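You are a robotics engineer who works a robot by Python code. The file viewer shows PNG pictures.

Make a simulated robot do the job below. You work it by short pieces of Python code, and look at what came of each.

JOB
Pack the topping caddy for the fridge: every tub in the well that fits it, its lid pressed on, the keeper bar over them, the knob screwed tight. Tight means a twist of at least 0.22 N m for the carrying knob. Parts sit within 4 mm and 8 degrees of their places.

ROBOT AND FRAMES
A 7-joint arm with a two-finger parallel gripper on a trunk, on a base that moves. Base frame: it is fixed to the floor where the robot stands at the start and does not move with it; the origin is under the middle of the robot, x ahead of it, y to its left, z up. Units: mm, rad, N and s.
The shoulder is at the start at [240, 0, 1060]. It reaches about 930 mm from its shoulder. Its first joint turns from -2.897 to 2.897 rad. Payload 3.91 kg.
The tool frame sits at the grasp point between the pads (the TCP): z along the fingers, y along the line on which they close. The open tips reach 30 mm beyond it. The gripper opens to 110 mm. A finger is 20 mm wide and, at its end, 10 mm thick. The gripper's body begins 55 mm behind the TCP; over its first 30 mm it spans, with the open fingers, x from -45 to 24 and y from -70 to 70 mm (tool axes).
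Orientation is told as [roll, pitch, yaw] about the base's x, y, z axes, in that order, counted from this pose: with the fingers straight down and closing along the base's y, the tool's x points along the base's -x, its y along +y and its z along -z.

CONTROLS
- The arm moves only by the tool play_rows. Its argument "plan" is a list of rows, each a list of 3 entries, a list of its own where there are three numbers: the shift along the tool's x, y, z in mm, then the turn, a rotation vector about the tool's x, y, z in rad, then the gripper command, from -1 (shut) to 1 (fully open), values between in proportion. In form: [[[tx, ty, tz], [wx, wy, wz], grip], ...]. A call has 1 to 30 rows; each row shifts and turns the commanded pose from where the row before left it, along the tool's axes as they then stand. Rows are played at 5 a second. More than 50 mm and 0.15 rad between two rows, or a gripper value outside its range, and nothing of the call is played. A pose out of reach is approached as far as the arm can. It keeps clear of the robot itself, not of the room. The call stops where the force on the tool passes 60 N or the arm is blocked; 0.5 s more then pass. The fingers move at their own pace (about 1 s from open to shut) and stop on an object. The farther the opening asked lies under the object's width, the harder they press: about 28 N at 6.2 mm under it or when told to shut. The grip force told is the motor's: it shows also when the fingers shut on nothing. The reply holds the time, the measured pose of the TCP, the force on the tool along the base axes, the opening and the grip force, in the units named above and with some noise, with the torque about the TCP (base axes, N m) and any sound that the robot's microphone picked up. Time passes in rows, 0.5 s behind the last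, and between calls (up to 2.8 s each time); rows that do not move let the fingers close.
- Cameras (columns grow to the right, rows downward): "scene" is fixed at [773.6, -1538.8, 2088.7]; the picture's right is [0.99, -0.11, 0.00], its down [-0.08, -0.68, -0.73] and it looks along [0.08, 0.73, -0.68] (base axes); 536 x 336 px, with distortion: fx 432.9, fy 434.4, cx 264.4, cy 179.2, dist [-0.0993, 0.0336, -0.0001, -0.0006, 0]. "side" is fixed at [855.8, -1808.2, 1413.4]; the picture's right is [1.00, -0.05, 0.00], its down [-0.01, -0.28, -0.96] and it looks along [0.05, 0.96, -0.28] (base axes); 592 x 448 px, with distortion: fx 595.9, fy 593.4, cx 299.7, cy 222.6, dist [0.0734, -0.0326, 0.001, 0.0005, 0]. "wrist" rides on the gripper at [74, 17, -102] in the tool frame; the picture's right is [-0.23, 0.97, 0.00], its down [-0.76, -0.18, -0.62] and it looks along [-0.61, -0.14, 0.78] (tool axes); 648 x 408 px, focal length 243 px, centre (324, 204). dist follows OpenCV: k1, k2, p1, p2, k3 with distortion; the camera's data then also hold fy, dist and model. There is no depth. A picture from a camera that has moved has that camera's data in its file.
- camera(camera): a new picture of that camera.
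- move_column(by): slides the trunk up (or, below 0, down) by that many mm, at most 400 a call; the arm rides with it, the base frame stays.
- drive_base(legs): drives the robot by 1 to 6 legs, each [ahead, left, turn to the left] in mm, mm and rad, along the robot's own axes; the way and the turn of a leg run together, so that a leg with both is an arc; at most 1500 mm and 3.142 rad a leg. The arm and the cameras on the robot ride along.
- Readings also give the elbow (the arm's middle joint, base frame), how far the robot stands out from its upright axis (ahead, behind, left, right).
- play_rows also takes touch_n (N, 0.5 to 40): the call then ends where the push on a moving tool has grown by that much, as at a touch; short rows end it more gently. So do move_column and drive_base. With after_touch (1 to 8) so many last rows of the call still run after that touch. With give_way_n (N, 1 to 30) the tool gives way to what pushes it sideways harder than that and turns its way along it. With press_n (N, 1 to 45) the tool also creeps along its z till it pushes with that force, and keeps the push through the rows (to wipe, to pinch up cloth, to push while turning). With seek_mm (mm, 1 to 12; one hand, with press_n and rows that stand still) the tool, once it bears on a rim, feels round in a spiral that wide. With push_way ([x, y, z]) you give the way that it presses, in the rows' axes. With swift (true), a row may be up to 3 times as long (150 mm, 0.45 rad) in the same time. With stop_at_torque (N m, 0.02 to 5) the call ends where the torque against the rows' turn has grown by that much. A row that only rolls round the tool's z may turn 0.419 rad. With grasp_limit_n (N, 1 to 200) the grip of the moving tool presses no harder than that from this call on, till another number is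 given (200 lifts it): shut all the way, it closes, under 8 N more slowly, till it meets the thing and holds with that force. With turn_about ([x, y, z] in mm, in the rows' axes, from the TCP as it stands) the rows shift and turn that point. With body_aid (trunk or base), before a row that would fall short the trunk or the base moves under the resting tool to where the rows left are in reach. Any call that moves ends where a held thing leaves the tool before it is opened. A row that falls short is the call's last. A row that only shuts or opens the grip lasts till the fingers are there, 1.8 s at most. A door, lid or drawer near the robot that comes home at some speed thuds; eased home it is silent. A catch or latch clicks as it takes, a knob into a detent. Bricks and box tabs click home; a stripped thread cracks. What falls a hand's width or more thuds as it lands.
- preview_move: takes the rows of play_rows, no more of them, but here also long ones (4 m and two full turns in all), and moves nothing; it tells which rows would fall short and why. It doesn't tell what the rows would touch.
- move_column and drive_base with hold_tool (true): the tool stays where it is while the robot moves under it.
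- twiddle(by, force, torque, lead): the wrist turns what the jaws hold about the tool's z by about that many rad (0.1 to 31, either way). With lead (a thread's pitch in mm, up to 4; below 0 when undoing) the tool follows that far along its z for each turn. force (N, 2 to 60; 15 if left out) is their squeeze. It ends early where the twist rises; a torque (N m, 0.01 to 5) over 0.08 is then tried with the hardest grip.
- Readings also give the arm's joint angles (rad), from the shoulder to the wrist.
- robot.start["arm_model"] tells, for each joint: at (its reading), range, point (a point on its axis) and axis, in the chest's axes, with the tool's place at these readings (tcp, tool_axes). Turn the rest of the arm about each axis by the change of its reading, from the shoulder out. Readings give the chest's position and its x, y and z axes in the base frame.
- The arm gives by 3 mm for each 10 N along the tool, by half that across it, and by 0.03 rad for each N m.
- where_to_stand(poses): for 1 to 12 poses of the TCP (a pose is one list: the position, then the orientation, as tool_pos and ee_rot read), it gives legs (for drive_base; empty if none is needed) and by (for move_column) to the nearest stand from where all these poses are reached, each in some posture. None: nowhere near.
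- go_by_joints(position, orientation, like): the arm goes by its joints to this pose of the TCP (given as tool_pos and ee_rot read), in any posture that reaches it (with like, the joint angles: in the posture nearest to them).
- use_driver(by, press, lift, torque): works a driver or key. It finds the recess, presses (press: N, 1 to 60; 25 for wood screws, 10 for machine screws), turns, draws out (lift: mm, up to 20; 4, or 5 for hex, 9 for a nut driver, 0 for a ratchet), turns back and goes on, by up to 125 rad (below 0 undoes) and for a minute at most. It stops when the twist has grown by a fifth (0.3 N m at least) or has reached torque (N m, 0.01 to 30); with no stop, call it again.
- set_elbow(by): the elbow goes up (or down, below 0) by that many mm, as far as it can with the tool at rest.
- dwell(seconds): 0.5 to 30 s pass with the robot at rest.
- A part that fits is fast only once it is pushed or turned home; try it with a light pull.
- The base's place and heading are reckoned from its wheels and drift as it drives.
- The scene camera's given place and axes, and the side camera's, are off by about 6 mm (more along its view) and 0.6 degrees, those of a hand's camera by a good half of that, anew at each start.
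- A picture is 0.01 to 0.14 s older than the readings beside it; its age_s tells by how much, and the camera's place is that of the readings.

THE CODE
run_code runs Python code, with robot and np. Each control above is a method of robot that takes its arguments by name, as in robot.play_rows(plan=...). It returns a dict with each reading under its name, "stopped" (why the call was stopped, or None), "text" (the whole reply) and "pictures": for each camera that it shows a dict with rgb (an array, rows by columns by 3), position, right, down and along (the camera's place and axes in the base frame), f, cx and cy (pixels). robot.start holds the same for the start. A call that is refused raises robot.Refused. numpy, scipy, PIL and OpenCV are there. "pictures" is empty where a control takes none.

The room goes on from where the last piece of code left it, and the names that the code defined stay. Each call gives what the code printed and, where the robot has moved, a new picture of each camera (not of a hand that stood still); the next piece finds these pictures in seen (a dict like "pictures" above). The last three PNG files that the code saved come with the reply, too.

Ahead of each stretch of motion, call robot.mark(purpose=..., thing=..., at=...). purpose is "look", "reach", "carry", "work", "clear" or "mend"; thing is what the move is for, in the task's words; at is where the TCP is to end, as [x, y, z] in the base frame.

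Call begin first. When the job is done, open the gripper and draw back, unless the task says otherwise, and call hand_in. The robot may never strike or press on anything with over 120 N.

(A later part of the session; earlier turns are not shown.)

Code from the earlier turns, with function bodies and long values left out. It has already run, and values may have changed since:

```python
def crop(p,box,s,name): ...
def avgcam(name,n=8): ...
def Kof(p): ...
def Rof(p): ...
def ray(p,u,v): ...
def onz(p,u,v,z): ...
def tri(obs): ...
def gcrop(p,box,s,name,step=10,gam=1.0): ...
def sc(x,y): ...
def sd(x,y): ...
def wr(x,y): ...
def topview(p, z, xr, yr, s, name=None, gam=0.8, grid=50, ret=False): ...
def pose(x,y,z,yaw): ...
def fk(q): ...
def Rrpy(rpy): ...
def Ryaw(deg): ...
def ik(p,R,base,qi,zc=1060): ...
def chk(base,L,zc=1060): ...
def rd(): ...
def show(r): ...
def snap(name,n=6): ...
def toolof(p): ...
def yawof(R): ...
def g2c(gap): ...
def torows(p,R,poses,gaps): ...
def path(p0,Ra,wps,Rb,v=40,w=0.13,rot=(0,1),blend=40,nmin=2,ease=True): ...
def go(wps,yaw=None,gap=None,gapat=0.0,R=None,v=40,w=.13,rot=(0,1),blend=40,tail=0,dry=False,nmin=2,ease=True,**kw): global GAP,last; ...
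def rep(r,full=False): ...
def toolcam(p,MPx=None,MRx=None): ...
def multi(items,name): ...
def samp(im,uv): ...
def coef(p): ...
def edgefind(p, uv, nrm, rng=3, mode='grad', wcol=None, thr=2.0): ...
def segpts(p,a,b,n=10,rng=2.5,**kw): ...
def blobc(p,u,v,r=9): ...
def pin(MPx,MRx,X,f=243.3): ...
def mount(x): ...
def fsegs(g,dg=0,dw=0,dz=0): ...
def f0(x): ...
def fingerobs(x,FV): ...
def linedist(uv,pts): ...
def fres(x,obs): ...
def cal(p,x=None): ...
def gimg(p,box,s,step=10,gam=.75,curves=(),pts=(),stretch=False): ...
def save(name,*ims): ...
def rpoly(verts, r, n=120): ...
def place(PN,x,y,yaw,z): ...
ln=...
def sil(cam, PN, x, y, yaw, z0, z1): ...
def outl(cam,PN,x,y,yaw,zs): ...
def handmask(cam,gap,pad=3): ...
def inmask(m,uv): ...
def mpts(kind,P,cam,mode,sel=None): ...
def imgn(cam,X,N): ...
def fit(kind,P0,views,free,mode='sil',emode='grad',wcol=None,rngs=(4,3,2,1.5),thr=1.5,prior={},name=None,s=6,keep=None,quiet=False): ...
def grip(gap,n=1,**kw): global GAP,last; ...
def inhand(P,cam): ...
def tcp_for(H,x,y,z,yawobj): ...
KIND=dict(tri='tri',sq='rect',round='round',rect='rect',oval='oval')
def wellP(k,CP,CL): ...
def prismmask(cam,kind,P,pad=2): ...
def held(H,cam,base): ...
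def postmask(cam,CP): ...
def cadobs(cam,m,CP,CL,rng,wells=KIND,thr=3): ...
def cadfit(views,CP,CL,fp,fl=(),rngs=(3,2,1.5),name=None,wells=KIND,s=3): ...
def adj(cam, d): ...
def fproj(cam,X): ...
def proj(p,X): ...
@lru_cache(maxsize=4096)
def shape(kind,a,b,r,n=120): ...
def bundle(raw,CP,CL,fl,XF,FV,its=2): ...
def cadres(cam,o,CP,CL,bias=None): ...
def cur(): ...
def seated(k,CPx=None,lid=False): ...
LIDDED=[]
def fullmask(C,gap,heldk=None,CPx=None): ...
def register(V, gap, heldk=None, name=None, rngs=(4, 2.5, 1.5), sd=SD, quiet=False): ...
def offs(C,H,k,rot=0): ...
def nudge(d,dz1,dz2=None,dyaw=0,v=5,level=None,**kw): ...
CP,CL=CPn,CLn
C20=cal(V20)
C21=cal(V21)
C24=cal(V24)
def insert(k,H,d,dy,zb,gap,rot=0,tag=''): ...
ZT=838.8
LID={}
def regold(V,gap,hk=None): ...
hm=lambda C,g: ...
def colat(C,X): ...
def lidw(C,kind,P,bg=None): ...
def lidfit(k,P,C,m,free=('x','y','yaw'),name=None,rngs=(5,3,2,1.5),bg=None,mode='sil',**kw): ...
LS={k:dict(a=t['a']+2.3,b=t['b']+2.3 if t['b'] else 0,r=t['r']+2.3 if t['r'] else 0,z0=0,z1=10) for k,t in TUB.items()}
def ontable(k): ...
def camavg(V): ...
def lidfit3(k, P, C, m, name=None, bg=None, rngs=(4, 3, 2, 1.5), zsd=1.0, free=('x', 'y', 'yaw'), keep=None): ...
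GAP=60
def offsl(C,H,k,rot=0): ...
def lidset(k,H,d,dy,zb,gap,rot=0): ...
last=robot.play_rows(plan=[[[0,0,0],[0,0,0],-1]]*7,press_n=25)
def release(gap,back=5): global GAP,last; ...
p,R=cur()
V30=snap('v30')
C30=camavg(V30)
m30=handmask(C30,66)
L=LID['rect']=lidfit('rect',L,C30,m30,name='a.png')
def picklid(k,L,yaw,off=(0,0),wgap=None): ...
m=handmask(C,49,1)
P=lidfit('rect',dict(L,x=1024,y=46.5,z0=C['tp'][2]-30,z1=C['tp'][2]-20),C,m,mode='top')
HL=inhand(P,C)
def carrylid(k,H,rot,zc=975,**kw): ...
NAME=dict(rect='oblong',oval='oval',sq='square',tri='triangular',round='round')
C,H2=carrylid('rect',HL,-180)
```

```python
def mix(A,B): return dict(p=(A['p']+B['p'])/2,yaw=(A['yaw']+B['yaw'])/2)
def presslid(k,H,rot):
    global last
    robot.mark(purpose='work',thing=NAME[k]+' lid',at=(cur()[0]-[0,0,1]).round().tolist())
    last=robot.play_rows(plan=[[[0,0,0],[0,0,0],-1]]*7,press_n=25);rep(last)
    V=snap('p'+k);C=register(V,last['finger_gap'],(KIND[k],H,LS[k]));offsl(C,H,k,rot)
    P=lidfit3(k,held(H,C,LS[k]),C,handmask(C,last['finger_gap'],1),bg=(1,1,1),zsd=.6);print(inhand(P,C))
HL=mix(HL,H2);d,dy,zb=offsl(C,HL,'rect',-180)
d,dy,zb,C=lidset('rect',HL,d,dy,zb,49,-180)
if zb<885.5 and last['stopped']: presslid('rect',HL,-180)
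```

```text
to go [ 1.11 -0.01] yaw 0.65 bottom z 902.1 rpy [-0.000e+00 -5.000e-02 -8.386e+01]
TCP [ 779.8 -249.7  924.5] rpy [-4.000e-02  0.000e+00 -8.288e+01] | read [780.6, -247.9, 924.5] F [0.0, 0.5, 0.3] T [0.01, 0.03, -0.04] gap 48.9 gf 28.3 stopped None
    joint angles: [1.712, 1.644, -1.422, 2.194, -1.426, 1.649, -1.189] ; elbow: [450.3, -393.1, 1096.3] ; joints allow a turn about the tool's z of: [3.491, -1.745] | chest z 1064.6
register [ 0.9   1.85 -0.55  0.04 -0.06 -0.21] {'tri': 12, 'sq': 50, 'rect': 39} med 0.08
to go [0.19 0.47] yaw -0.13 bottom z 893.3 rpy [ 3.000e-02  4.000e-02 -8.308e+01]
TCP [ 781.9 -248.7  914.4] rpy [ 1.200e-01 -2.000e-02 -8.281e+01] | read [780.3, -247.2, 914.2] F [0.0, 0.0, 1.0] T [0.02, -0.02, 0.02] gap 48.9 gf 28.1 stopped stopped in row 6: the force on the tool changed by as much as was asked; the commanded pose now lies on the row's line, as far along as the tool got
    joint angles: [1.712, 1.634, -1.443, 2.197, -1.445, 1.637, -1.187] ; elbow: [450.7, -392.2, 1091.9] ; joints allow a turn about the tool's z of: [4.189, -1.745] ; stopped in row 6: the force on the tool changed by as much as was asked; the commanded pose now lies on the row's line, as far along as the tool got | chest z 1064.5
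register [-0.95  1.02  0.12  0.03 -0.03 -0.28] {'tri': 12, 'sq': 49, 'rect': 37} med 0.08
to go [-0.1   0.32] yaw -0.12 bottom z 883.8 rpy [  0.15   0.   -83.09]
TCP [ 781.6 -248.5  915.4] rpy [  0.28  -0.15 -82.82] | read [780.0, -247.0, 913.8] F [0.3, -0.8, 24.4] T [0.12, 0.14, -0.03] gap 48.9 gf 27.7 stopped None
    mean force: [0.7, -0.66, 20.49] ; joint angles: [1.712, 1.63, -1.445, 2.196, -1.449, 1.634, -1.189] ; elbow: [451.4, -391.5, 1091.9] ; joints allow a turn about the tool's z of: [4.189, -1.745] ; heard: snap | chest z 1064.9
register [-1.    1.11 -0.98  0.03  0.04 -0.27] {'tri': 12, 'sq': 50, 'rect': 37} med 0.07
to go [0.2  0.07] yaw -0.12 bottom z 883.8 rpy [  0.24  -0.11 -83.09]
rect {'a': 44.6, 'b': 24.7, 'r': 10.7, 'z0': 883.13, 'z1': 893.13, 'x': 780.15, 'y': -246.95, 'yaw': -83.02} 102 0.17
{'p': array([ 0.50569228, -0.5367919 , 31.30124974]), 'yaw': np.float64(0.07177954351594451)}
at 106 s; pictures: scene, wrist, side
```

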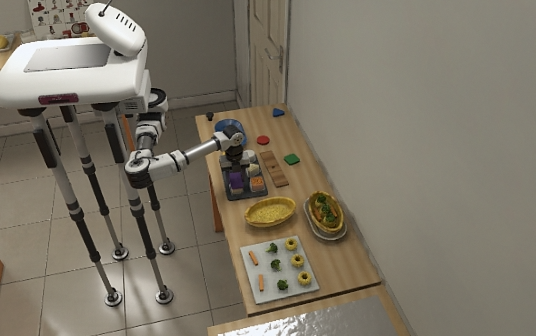

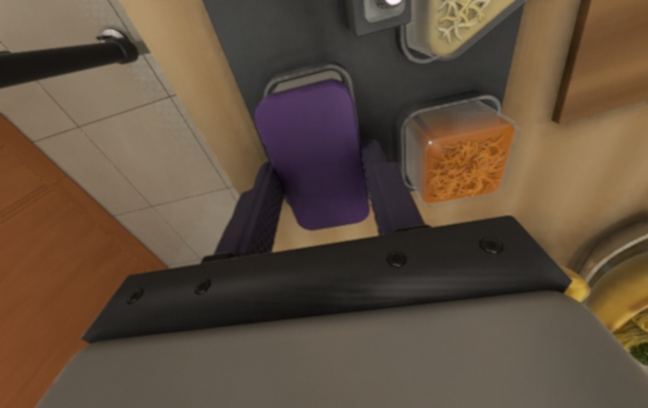

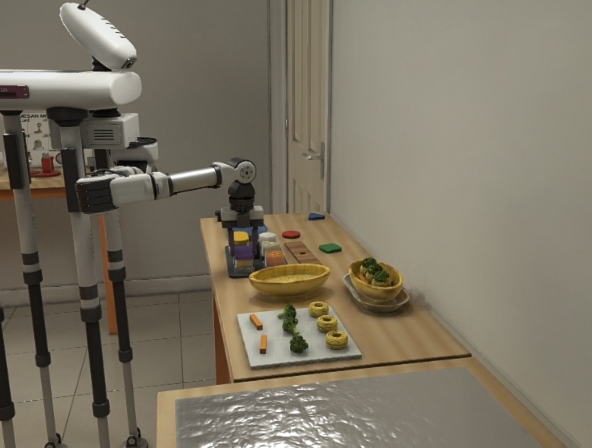

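```python
LIDDED.append('rect')
p,R=cur()
robot.mark(purpose='clear',thing='oblong lid',at=(p+[0,0,50]).round().tolist())
release(58,8)
p,R=cur()
LID['sq'].update(yaw=25.5-90);L=ontable('sq')
robot.mark(purpose='reach',thing='square lid',at=[L['x'],L['y'],871])
go([p+[0,0,62],[L['x']-25,L['y']-15,962],[L['x'],L['y'],903]],yaw=L['yaw'],gap=72,gapat=.2,v=42,rot=(.2,.85),blend=35)
V31=snap('v31');coef(V31);C31=camavg(V31);m31=handmask(C31,72)
L=LID['sq']=lidfit('sq',dict(L,z0=839.5,z1=849.5),C31,m31,name='a.png',mode='top')
```

```text
TCP [ 781.4 -248.7  913. ] rpy [ 1.900e-01 -6.000e-02 -8.285e+01] | read [780.5, -247.8, 912.4] F [-0.3, 0.3, -0.7] T [-0.02, 0.02, -0.01] gap 57.7 gf 0.0 stopped None
    joint angles: [1.716, 1.63, -1.447, 2.201, -1.45, 1.632, -1.187] ; elbow: [449.8, -391.9, 1091.0] ; joints allow a turn about the tool's z of: [4.189, -1.745] | chest z 1064.9
TCP [1034.3  -86.5  904.2] rpy [-3.800e-01 -4.000e-02 -6.474e+01] | read [1035.3, -85.9, 903.3] F [-0.1, 0.3, 0.2] T [0.0, 0.0, -0.04] gap 71.9 gf 0.1 stopped None
    joint angles: [0.853, 1.665, -1.56, 1.48, -1.477, 1.595, -1.368] ; elbow: [727.5, -273.7, 1099.7] ; joints allow a turn about the tool's z of: [4.363, -1.571] | chest z 1065.0
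rect {'x': 1035.92, 'y': -84.5, 'yaw': -65.23, 'a': 28.1, 'b': 28.1, 'r': 10.8, 'z0': 839.5, 'z1': 849.5} n 120 med 0.16
at 110 s; pictures: scene, wrist, side, a.png
```

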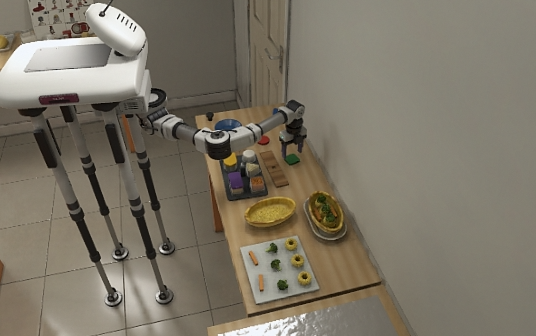

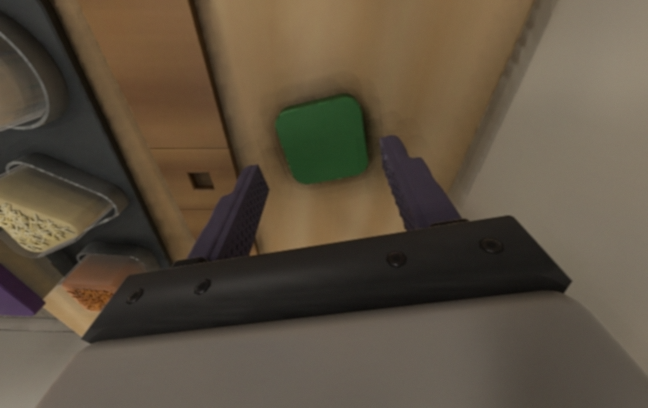

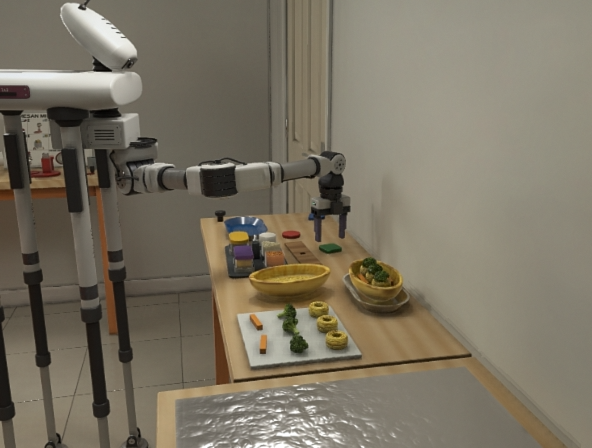

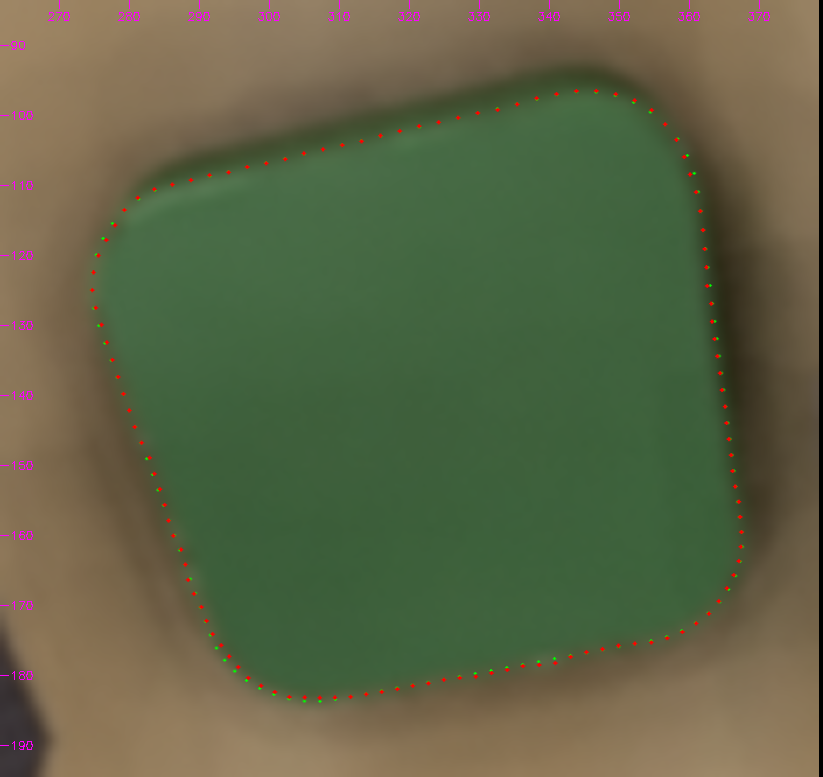

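```python
ZT=839.5
def picklid(k,L,yaw,off=(0,0)):
    go([L['x']+off[0],L['y']+off[1],ZT+31.3],yaw=yaw,v=10,touch_n=4);
    grip(0)
    V=snap('g'+k);coef(V);C=camavg(V);m=handmask(C,last['finger_gap'],1)
    z=min(ZT,C['tp'][2]-30)
    P=lidfit(k,dict(L,z0=z,z1=z+10),C,m,mode='top',name='c.png');H=inhand(P,C);print(H)
    return H,C
HL,C=picklid('sq',L,L['yaw'])
assert 53<last['finger_gap']<58
C,H2=carrylid('sq',HL,-90);offsl(C,HL,'sq',-90);offsl(C,H2,'sq',-90);
```

```text
TCP [1038.2  -82.7  870.8] rpy [-1.000e-02 -2.000e-01 -6.517e+01] | read [1038.0, -82.3, 870.6] F [0.0, 0.0, 2.6] T [-0.01, 0.09, 0.04] gap 71.8 gf 0.0 stopped None
    joint angles: [0.843, 1.623, -1.6, 1.482, -1.52, 1.546, -1.349] ; elbow: [730.8, -272.2, 1082.4] ; joints allow a turn about the tool's z of: [4.363, -1.571] | chest z 1065.0
TCP [1037.8  -83.6  869.9] rpy [ -0.11  -0.12 -65.07] | read [1037.9, -82.4, 870.6] F [0.7, 0.6, 2.5] T [-0.1, 0.02, 0.02] gap 55.7 gf 28.4 stopped None
    mean force: [0.36, -0.1, 2.73] ; joint angles: [0.843, 1.621, -1.6, 1.48, -1.518, 1.546, -1.353] ; elbow: [730.8, -272.2, 1082.4] ; joints allow a turn about the tool's z of: [4.363, -1.571] | chest z 1065.0
rect {'x': 1038.69, 'y': -85.02, 'yaw': -65.47, 'a': 28.1, 'b': 28.1, 'r': 10.8, 'z0': 839.5, 'z1': 849.5} n 86 med 0.19
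{'p': array([-2.13594641e+00, -2.96469568e-02,  3.07488027e+01]), 'yaw': np.float64(-0.41897951806139133)}
[ 866.03387353 -254.63767765  931.74880266] -83.0072213586889
TCP [ 864.9 -257.5  928.2] rpy [-2.0e-02  1.2e-01 -8.3e+01] | read [866.1, -254.5, 928.5] F [-0.1, -0.1, 0.1] T [-0.03, 0.0, 0.04] gap 55.7 gf 28.0 stopped None
    joint angles: [1.494, 1.663, -1.464, 1.929, -1.443, 1.639, -1.232] ; elbow: [526.8, -386.6, 1107.8] ; joints allow a turn about the tool's z of: [4.189, -1.745] | chest z 1067.8
register [ 0.48  0.79  0.1   0.05 -0.03 -0.26] {'tri': 27, 'sq': 45, 'rect': 43} med 0.05
sq {'a': 28.1, 'b': 28.1, 'r': 10.8, 'z0': 895.94, 'z1': 905.94, 'x': 865.52, 'y': -259.74, 'yaw': -83.54} 84 0.12
{'p': array([-3.11022926, -0.20923234, 32.39171267]), 'yaw': np.float64(-0.28553521102743673)}
to go [0.68 2.  ] yaw 0.25 bottom z 897.6 rpy [ 2.000e-02  1.700e-01 -8.325e+01]
to go [0.75 2.98] yaw 0.11 bottom z 895.9 rpy [ 2.000e-02  1.700e-01 -8.325e+01]
at 115 s; pictures: scene, wrist, side, c.png, a.png, b.png
```

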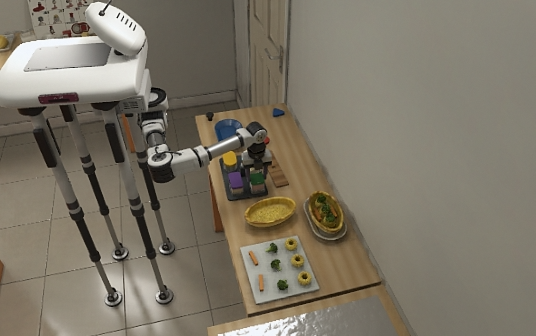

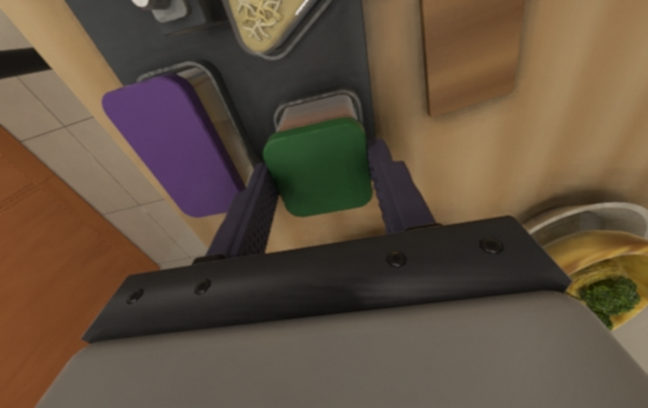

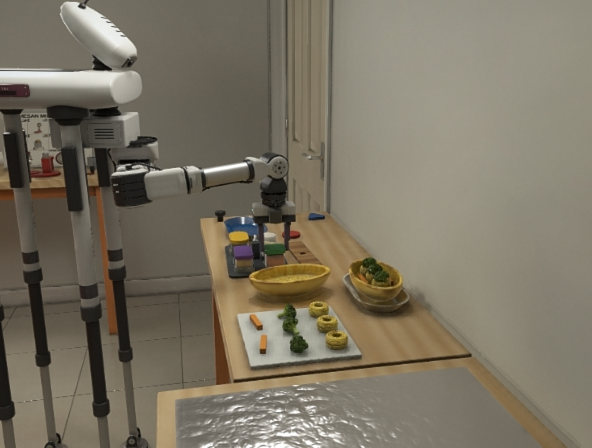

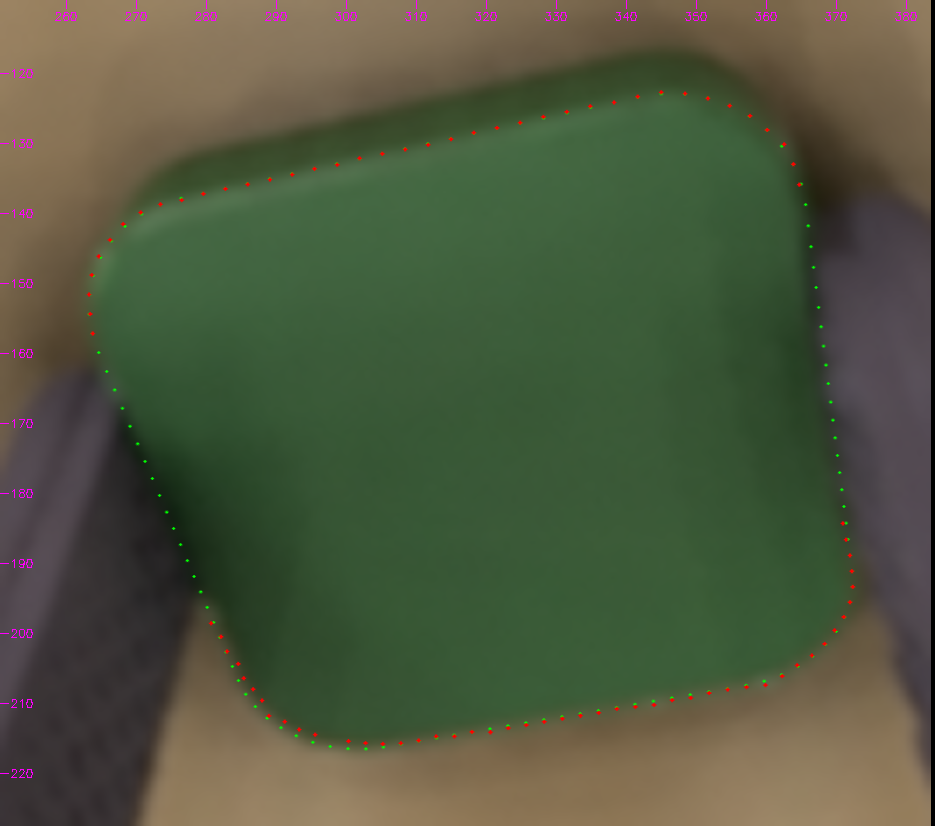

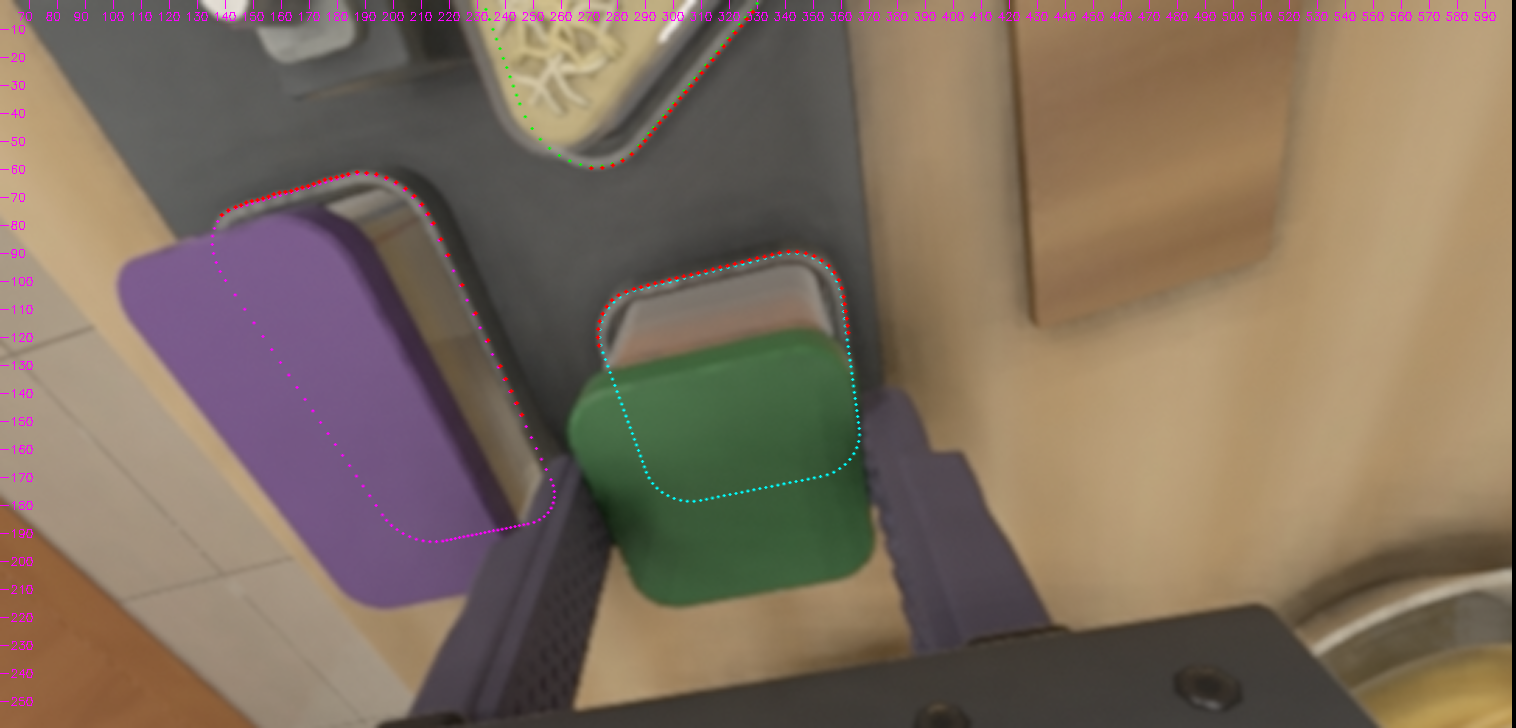

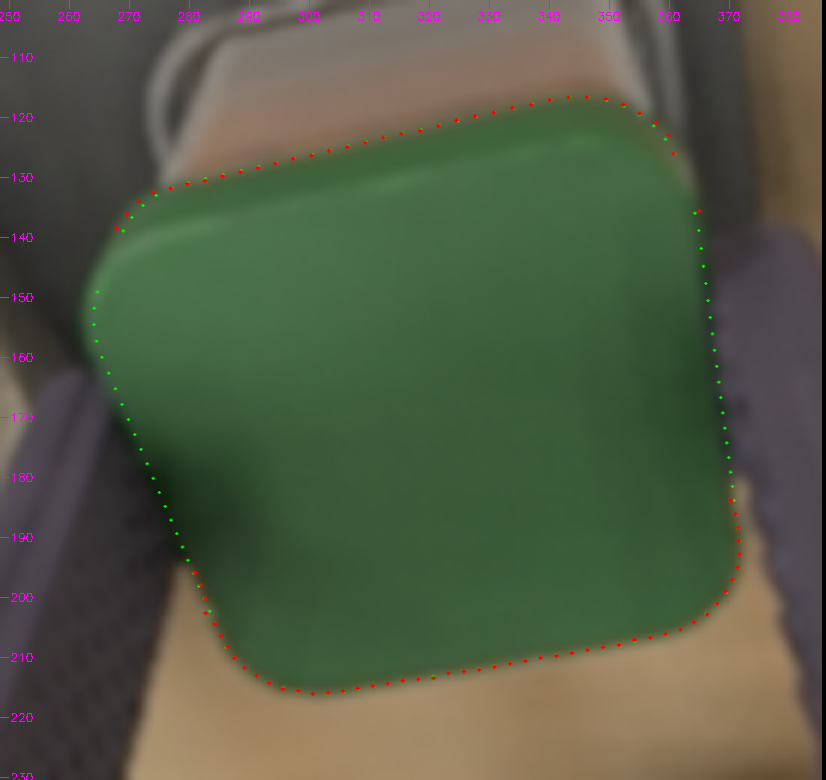

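```python
HL=dict(p=np.array([-2.3,-.1,30.8]),yaw=-.3);d,dy,zb=offsl(C,HL,'sq',-90)
d,dy,zb,C=lidset('sq',HL,d,dy,zb,56,-90)
if zb<885.5 and last['stopped']: presslid('sq',HL,-90)
```

```text
to go [0.73 2.17] yaw 0.13 bottom z 897.5 rpy [ 2.000e-02  1.700e-01 -8.325e+01]
TCP [ 867.5 -254.7  924.1] rpy [-3.000e-02  1.700e-01 -8.297e+01] | read [866.4, -254.5, 924.7] F [0.1, 0.2, 0.6] T [-0.04, 0.02, -0.03] gap 55.7 gf 27.8 stopped None
    joint angles: [1.489, 1.658, -1.471, 1.93, -1.45, 1.632, -1.227] ; elbow: [532.7, -386.9, 1103.6] ; joints allow a turn about the tool's z of: [4.189, -1.745] | chest z 1067.8
register [-0.71  0.08 -0.04  0.01 -0.   -0.29] {'tri': 29, 'sq': 42, 'rect': 41} med 0.09
to go [-0.66  0.11] yaw 0.13 bottom z 893.2 rpy [-3.000e-02  1.800e-01 -8.326e+01]
TCP [ 867.9 -254.8  914.3] rpy [ 2.000e-02  6.000e-02 -8.255e+01] | read [866.4, -253.7, 914.9] F [0.1, 0.4, 1.6] T [-0.09, 0.0, 0.01] gap 55.7 gf 28.1 stopped stopped in row 6: the force on the tool changed by as much as was asked; the commanded pose now lies on the row's line, as far along as the tool got
    joint angles: [1.491, 1.648, -1.487, 1.936, -1.466, 1.62, -1.234] ; elbow: [530.1, -384.2, 1098.7] ; joints allow a turn about the tool's z of: [4.189, -1.745] ; stopped in row 6: the force on the tool changed by as much as was asked; the commanded pose now lies on the row's line, as far along as the tool got | chest z 1067.7
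register [-1.38  0.39  0.6   0.05  0.04 -0.21] {'tri': 29, 'sq': 40, 'rect': 44} med 0.06
to go [-0.39 -0.13] yaw -0.37 bottom z 884.1 rpy [-1.000e-02  1.100e-01 -8.276e+01]
TCP [ 867.1 -254.3  914. ] rpy [  0.2   -0.21 -82.62] | read [866.1, -253.6, 914.6] F [-1.3, -2.3, 24.4] T [-0.1, 0.12, -0.01] gap 55.7 gf 27.7 stopped None
    mean force: [-0.31, -0.74, 20.22] ; joint angles: [1.489, 1.648, -1.491, 1.937, -1.473, 1.62, -1.23] ; elbow: [532.0, -386.4, 1096.9] ; joints allow a turn about the tool's z of: [4.189, -1.745] ; heard: snap | chest z 1068.7
register [-0.98  0.01  0.61  0.03  0.04 -0.17] {'tri': 28, 'sq': 40, 'rect': 44} med 0.06
to go [-0.16 -0.09] yaw -0.33 bottom z 883.8 rpy [  0.15  -0.18 -82.79]
sq {'a': 28.1, 'b': 28.1, 'r': 10.8, 'z0': 882.4, 'z1': 892.4, 'x': 866.36, 'y': -257.56, 'yaw': -83.11} 85 0.12
{'p': array([-3.16087795, -0.27523281, 32.23822974]), 'yaw': np.float64(-0.31570374740354623)}
at 121 s; pictures: scene, wrist, side
```

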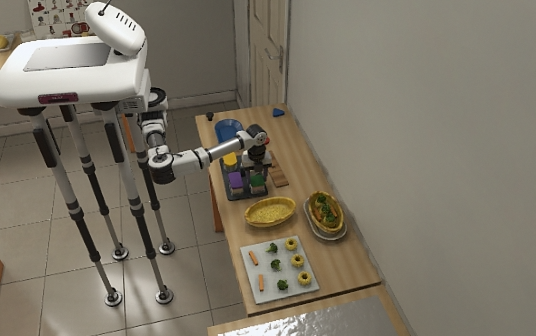

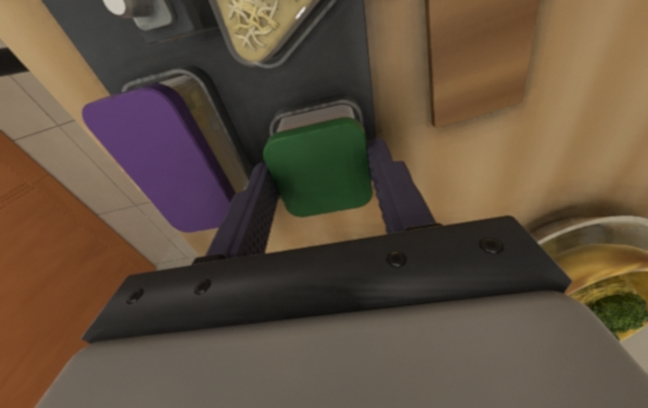

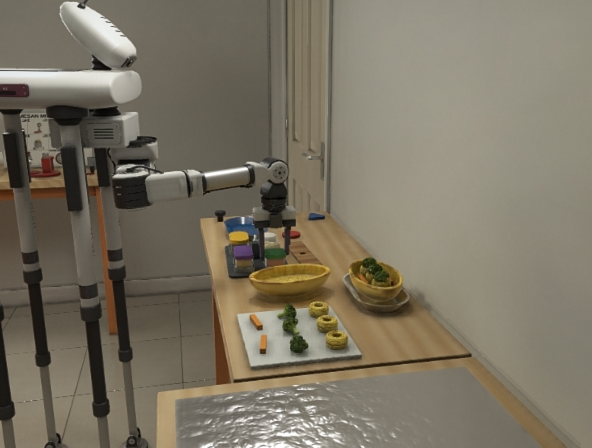

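```python
LIDDED.append('sq')
p,R=cur()
robot.mark(purpose='clear',thing='square lid',at=(p+[0,0,50]).round().tolist())
release(65,8.5)
p,R=cur()
LID['round'].update(x=922.1,y=61.9);L=ontable('round')
robot.mark(purpose='reach',thing='round lid',at=[L['x'],L['y'],871])
go([p+[0,0,58],[L['x']-2,L['y']-15,965],[L['x'],L['y'],905]],yaw=-60,gap=73,gapat=.2,v=42,rot=(.2,.85),blend=35)
V32=snap('v32');coef(V32);C32=camavg(V32);m32=handmask(C32,73)
L=LID['round']=lidfit('round',L,C32,m32,name='a.png',mode='top')
```

```text
TCP [ 866.4 -253.2  913.2] rpy [ 1.000e-01 -6.000e-02 -8.251e+01] | read [865.8, -253.6, 913.6] F [0.5, -0.4, 0.3] T [-0.01, -0.03, -0.01] gap 64.6 gf 0.0 stopped None
    joint angles: [1.496, 1.648, -1.491, 1.944, -1.473, 1.616, -1.23] ; elbow: [529.3, -384.0, 1098.2] ; joints allow a turn about the tool's z of: [4.189, -1.745] | chest z 1068.0
TCP [923.7  59.9 906. ] rpy [ 4.000e-02  4.100e-01 -6.012e+01] | read [923.7, 61.5, 906.1] F [0.2, -1.3, 0.0] T [0.03, -0.03, 0.02] gap 72.7 gf 0.0 stopped None
    joint angles: [0.782, 1.719, -1.538, 1.902, -1.414, 1.55, -0.955] ; elbow: [741.9, -253.8, 1112.1] ; joints allow a turn about the tool's z of: [4.014, -1.92] | chest z 1058.0
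round {'x': 921.87, 'y': 63.63, 'yaw': 0.0, 'a': 29.6, 'b': 0.0, 'r': 0.0, 'z0': 839.5, 'z1': 849.5} n 106 med 0.12
at 128 s; pictures: scene, wrist, side, a.png
```

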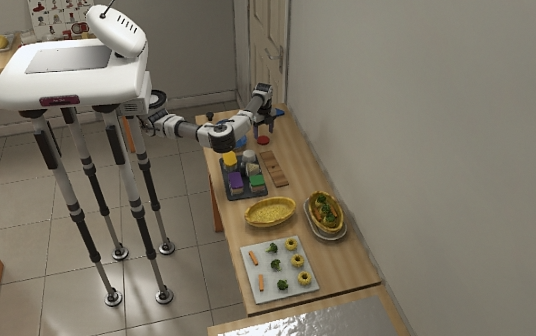

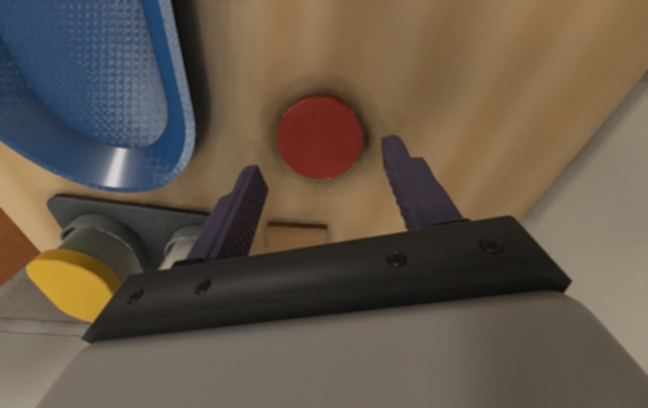

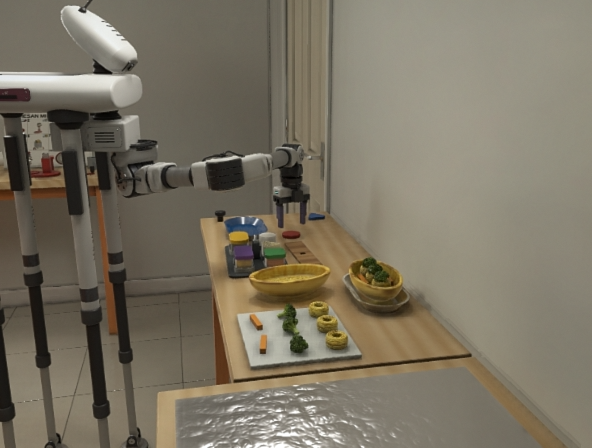

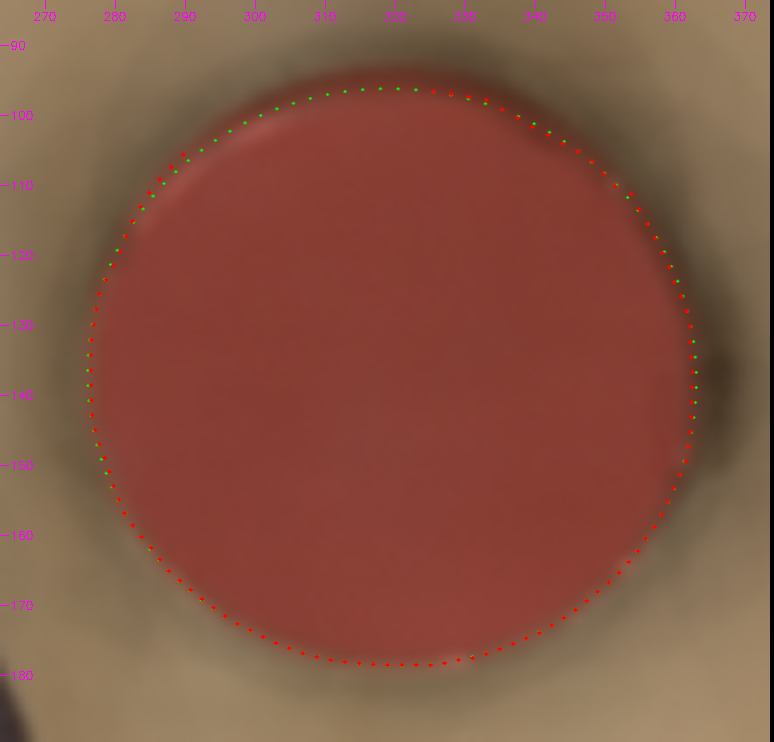

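```python
def picklid(k,L,yaw,off=(0,0)):
    go([L['x']+off[0],L['y']+off[1],872.],yaw=yaw,v=10,touch_n=4);
    grip(0)
    V=snap('g'+k);coef(V);C=camavg(V);m=handmask(C,last['finger_gap'],1)
    z=min(840,C['tp'][2]-30.5)
    P=lidfit(k,dict(L,z0=z,z1=z+10),C,m,mode='top',name='c.png');H=inhand(P,C);print(H)
    return H,C
HL,C=picklid('round',dict(L,y=63.2),-60);HL['yaw']=0
assert 56<last['finger_gap']<61
ROT=-60-CP['yaw']
C,H2=carrylid('round',HL,ROT,zc=955);H2['yaw']=0;offsl(C,HL,'round',ROT);offsl(C,H2,'round',ROT);
```

```text
TCP [921.1  63.1 871.6] rpy [ 2.000e-02 -2.300e-01 -6.018e+01] | read [921.6, 62.8, 870.8] F [0.0, -0.4, -0.4] T [0.01, 0.0, 0.01] gap 72.7 gf 0.1 stopped None
    joint angles: [0.773, 1.682, -1.6, 1.922, -1.48, 1.504, -0.93] ; elbow: [745.9, -254.1, 1098.5] ; joints allow a turn about the tool's z of: [4.014, -1.92] | chest z 1058.0
TCP [921.1  63.2 871.5] rpy [ 3.000e-02 -2.200e-01 -6.018e+01] | read [921.6, 62.8, 870.7] F [0.4, 0.3, -0.2] T [-0.02, 0.02, -0.02] gap 58.2 gf 27.6 stopped None
    mean force: [-0.13, -0.09, 0.1] ; joint angles: [0.773, 1.682, -1.6, 1.922, -1.48, 1.504, -0.93] ; elbow: [745.9, -254.1, 1098.5] ; joints allow a turn about the tool's z of: [4.014, -1.92] | chest z 1058.0
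round {'x': 921.2, 'y': 63.09, 'yaw': 0.0, 'a': 29.6, 'b': 0.0, 'r': 0.0, 'z0': 840.0, 'z1': 850.0} n 84 med 0.27
{'p': array([ 0.28427267, -0.05040457, 31.0888932 ]), 'yaw': np.float64(60.17010793615601)}
[846.63344266 -78.14702897 932.0888932 ] -60.0
TCP [846.6 -79.1 932.2] rpy [ -0.11   0.08 -60.17] | read [846.8, -77.3, 931.8] F [0.4, 0.0, 0.2] T [0.05, 0.02, -0.04] gap 58.2 gf 28.1 stopped None
    joint angles: [1.243, 1.719, -1.421, 2.178, -1.363, 1.607, -1.127] ; elbow: [611.9, -353.8, 1113.0] ; joints allow a turn about the tool's z of: [3.491, -1.92] | chest z 1058.0
register [-0.18  0.89 -0.85  0.09 -0.02 -0.08] {'tri': 16, 'round': 40, 'oval': 28} med 0.12
round {'a': 29.6, 'b': 0.0, 'r': 0.0, 'z0': 898.23, 'z1': 908.23, 'x': 846.43, 'y': -79.52, 'yaw': -60.25} 98 0.41
{'p': array([-1.24153488, -0.61499464, 33.14691195]), 'yaw': np.float64(0.0)}
to go [ 0.28 -0.01] yaw 0.25 bottom z 900.3 rpy [-4.000e-02  1.500e-01 -6.025e+01]
to go [0.02 1.59] yaw 0.25 bottom z 898.2 rpy [-4.000e-02  1.500e-01 -6.025e+01]
at 134 s; pictures: scene, wrist, side, c.png, a.png, b.png
```

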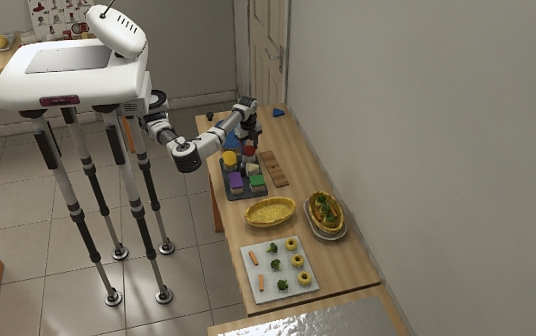

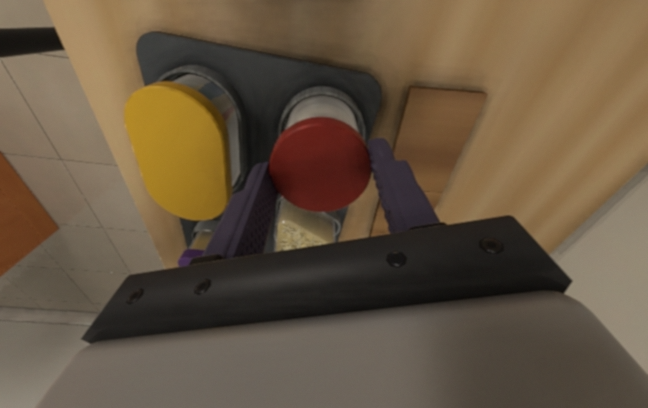

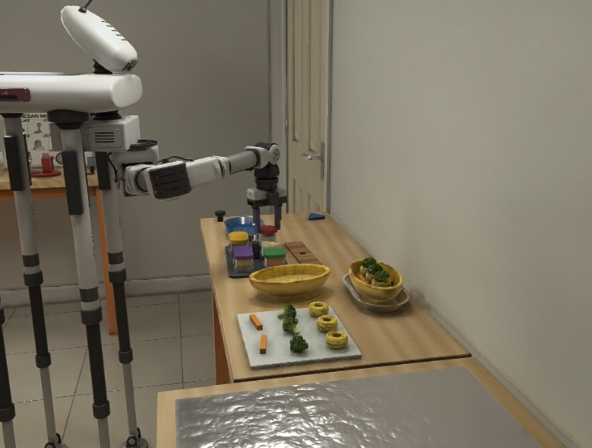

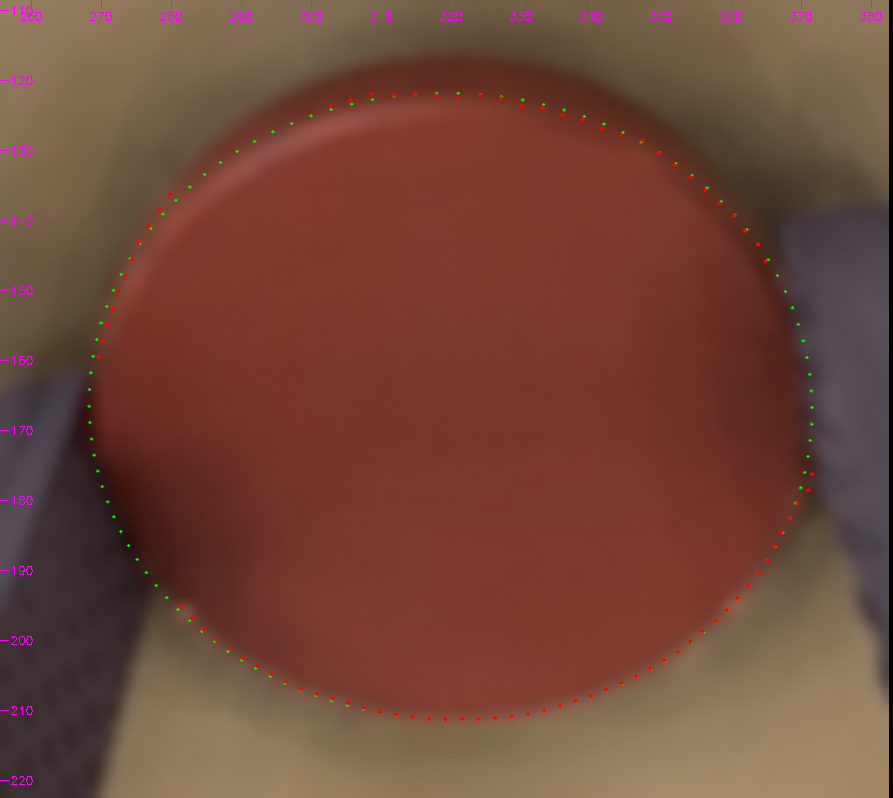

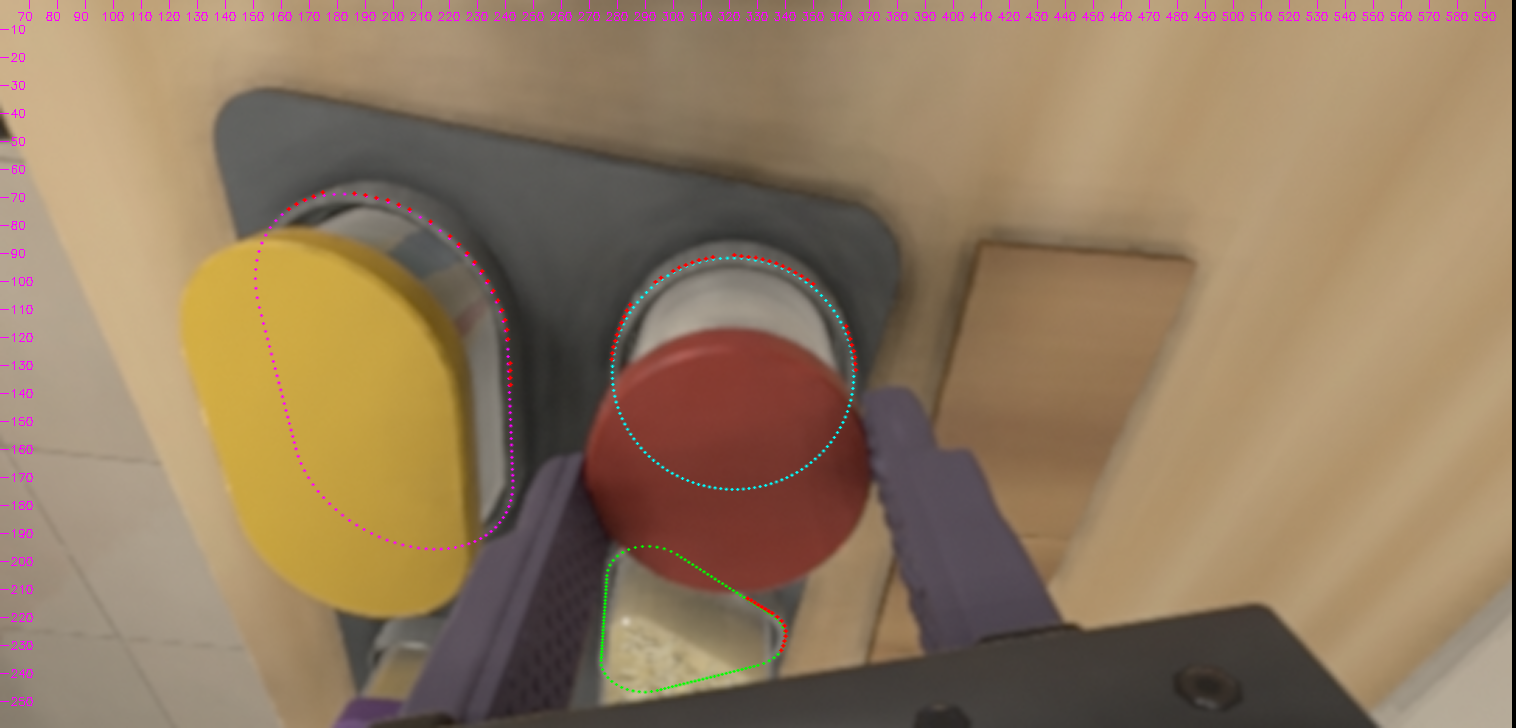

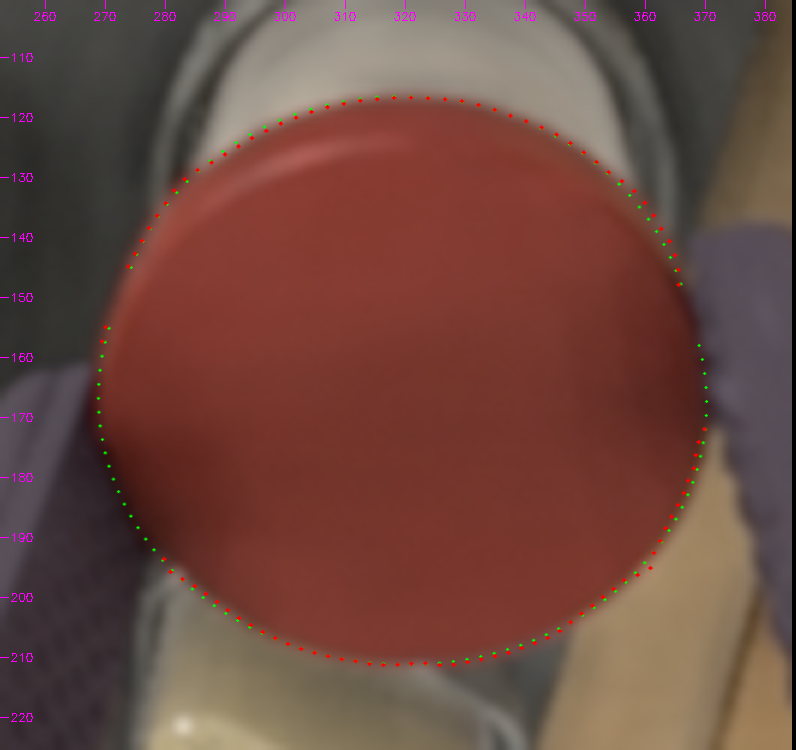

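```python
HL=dict(p=np.array([0.,-.1,31.2]),yaw=0);d,dy,zb=offsl(C,HL,'round',ROT)
d,dy,zb,C=lidset('round',HL,d,0,zb,58,ROT)
if zb<885.5 and last['stopped']: presslid('round',HL,ROT)
```

```text
to go [0.18 0.26] yaw 0.25 bottom z 900.2 rpy [-4.000e-02  1.500e-01 -6.025e+01]
TCP [847.3 -79.2 925. ] rpy [-6.000e-02  1.000e-02 -6.007e+01] | read [847.0, -77.9, 924.7] F [-0.1, -0.7, 0.1] T [0.01, 0.04, 0.01] gap 58.2 gf 27.9 stopped None
    joint angles: [1.241, 1.712, -1.436, 2.176, -1.377, 1.599, -1.127] ; elbow: [615.0, -353.2, 1113.2] ; joints allow a turn about the tool's z of: [3.84, -1.92] | chest z 1058.0
register [ 0.36  0.74 -0.22  0.05 -0.07 -0.12] {'tri': 19, 'round': 42, 'rect': 4, 'oval': 29} med 0.09
to go [-1.18  0.59] yaw 0.19 bottom z 893.6 rpy [ 2.000e-02  2.000e-02 -6.019e+01]
TCP [846.6 -77.8 916.5] rpy [-1.000e-02 -4.000e-02 -6.014e+01] | read [846.5, -77.2, 916.9] F [0.1, 0.1, 1.5] T [-0.01, -0.03, -0.02] gap 58.2 gf 27.6 stopped stopped in row 6: the force on the tool changed by as much as was asked; the commanded pose now lies on the row's line, as far along as the tool got
    joint angles: [1.237, 1.677, -1.457, 2.189, -1.417, 1.6, -1.117] ; elbow: [618.7, -355.4, 1103.8] ; joints allow a turn about the tool's z of: [4.189, -1.745] ; stopped in row 6: the force on the tool changed by as much as was asked; the commanded pose now lies on the row's line, as far along as the tool got | chest z 1063.1
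register [ 0.17  0.49 -0.78  0.12 -0.   -0.15] {'tri': 31, 'round': 30, 'oval': 29} med 0.11
to go [-0.22 -0.64] yaw 0.29 bottom z 884.5 rpy [ 5.000e-02  6.000e-02 -6.029e+01]
TCP [845.3 -77.9 916.2] rpy [  0.25  -0.19 -60.13] | read [846.3, -77.2, 916.6] F [-0.6, -0.6, 24.0] T [-0.05, 0.03, 0.01] gap 58.2 gf 27.9 stopped None
    mean force: [-0.28, -0.4, 20.56] ; joint angles: [1.236, 1.677, -1.461, 2.189, -1.424, 1.597, -1.115] ; elbow: [618.7, -355.4, 1103.8] ; joints allow a turn about the tool's z of: [4.189, -1.745] ; heard: snap | chest z 1064.4
register [ 1.12  0.55 -0.86  0.1  -0.06 -0.14] {'tri': 31, 'round': 26, 'oval': 29} med 0.13
to go [-0.11 -0.59] yaw 0.27 bottom z 884.1 rpy [  0.35  -0.14 -60.27]
round {'a': 29.6, 'b': 0.0, 'r': 0.0, 'z0': 882.75, 'z1': 892.75, 'x': 846.75, 'y': -78.52, 'yaw': -60.27} 97 0.28
{'p': array([-1.1232975 , -0.52414599, 32.56504226]), 'yaw': np.float64(0.0)}
at 138 s; pictures: scene, wrist, side
```

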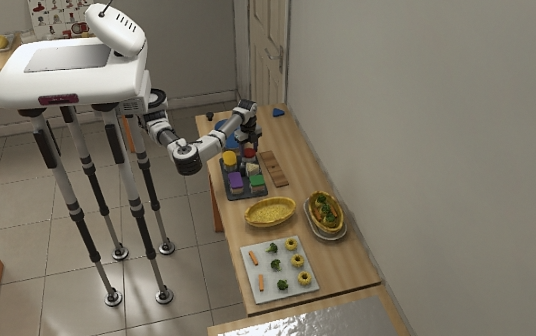

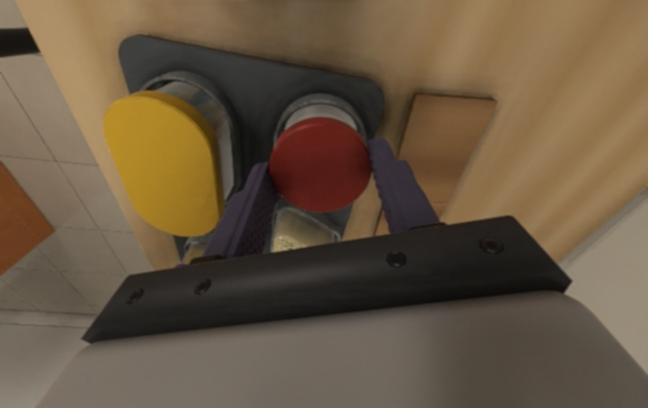

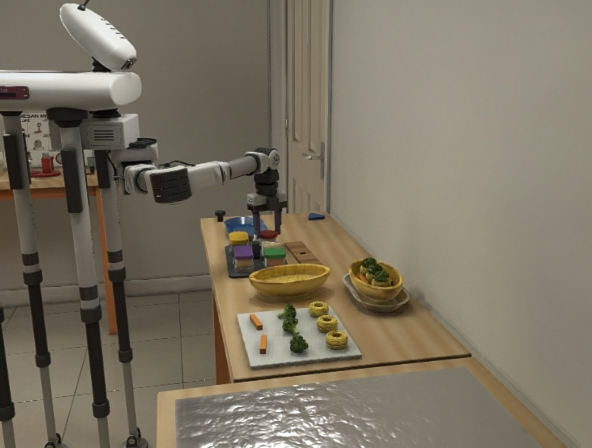

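```python
LIDDED.append('round')
for C,a,b in((C20,(20,239),(190,214)),(C20,(450,179),(520,169)),(C21,(20,266),(190,245)),(C21,(450,210),(560,197))):
    e=np.array([onz(C,*u,839.8) for u in segpts(C,a,b,10,5,wcol=None)]);print(e[[0,-1]].round(1).tolist())
    if len(e)>3:
        m,dd=ln(e);print('  dist of lid centre',abs(np.cross(np.array([1017,279.6,839.8])-m,dd)[2]).round(1))
save('a.png',gimg(C24,(440,0,648,300),3),gimg(C30,(400,0,648,300),3))
LID['tri'].update(x=1017.1,y=279.7,yaw=-129.9);L=ontable('tri')
def trioff(L):
    o=(L['a']-L['r'])/2;return o*np.array([np.cos(np.radians(L['yaw'])),np.sin(np.radians(L['yaw']))])
print(trioff(L),L)
```

```text
[[1156.9, -157.1, 839.8], [1122.7, 36.5, 839.8]]
  dist of lid centre 60.0
[[1076.8, 307.2, 839.8], [1067.0, 370.4, 839.8]]
  dist of lid centre 64.4
[[1151.8, -128.9, 839.8], [1117.8, 57.3, 839.8]]
  dist of lid centre 60.4
[[1079.6, 286.4, 839.8], [1066.3, 368.5, 839.8]]
  dist of lid centre 63.3
[-3.68833538 -4.41119962] {'x': 1017.1, 'y': 279.7, 'yaw': -129.9, 'a': 23.8, 'b': 0, 'r': 12.3, 'z0': 839.5, 'z1': 849.5}
at 138 s; pictures: a.png
```

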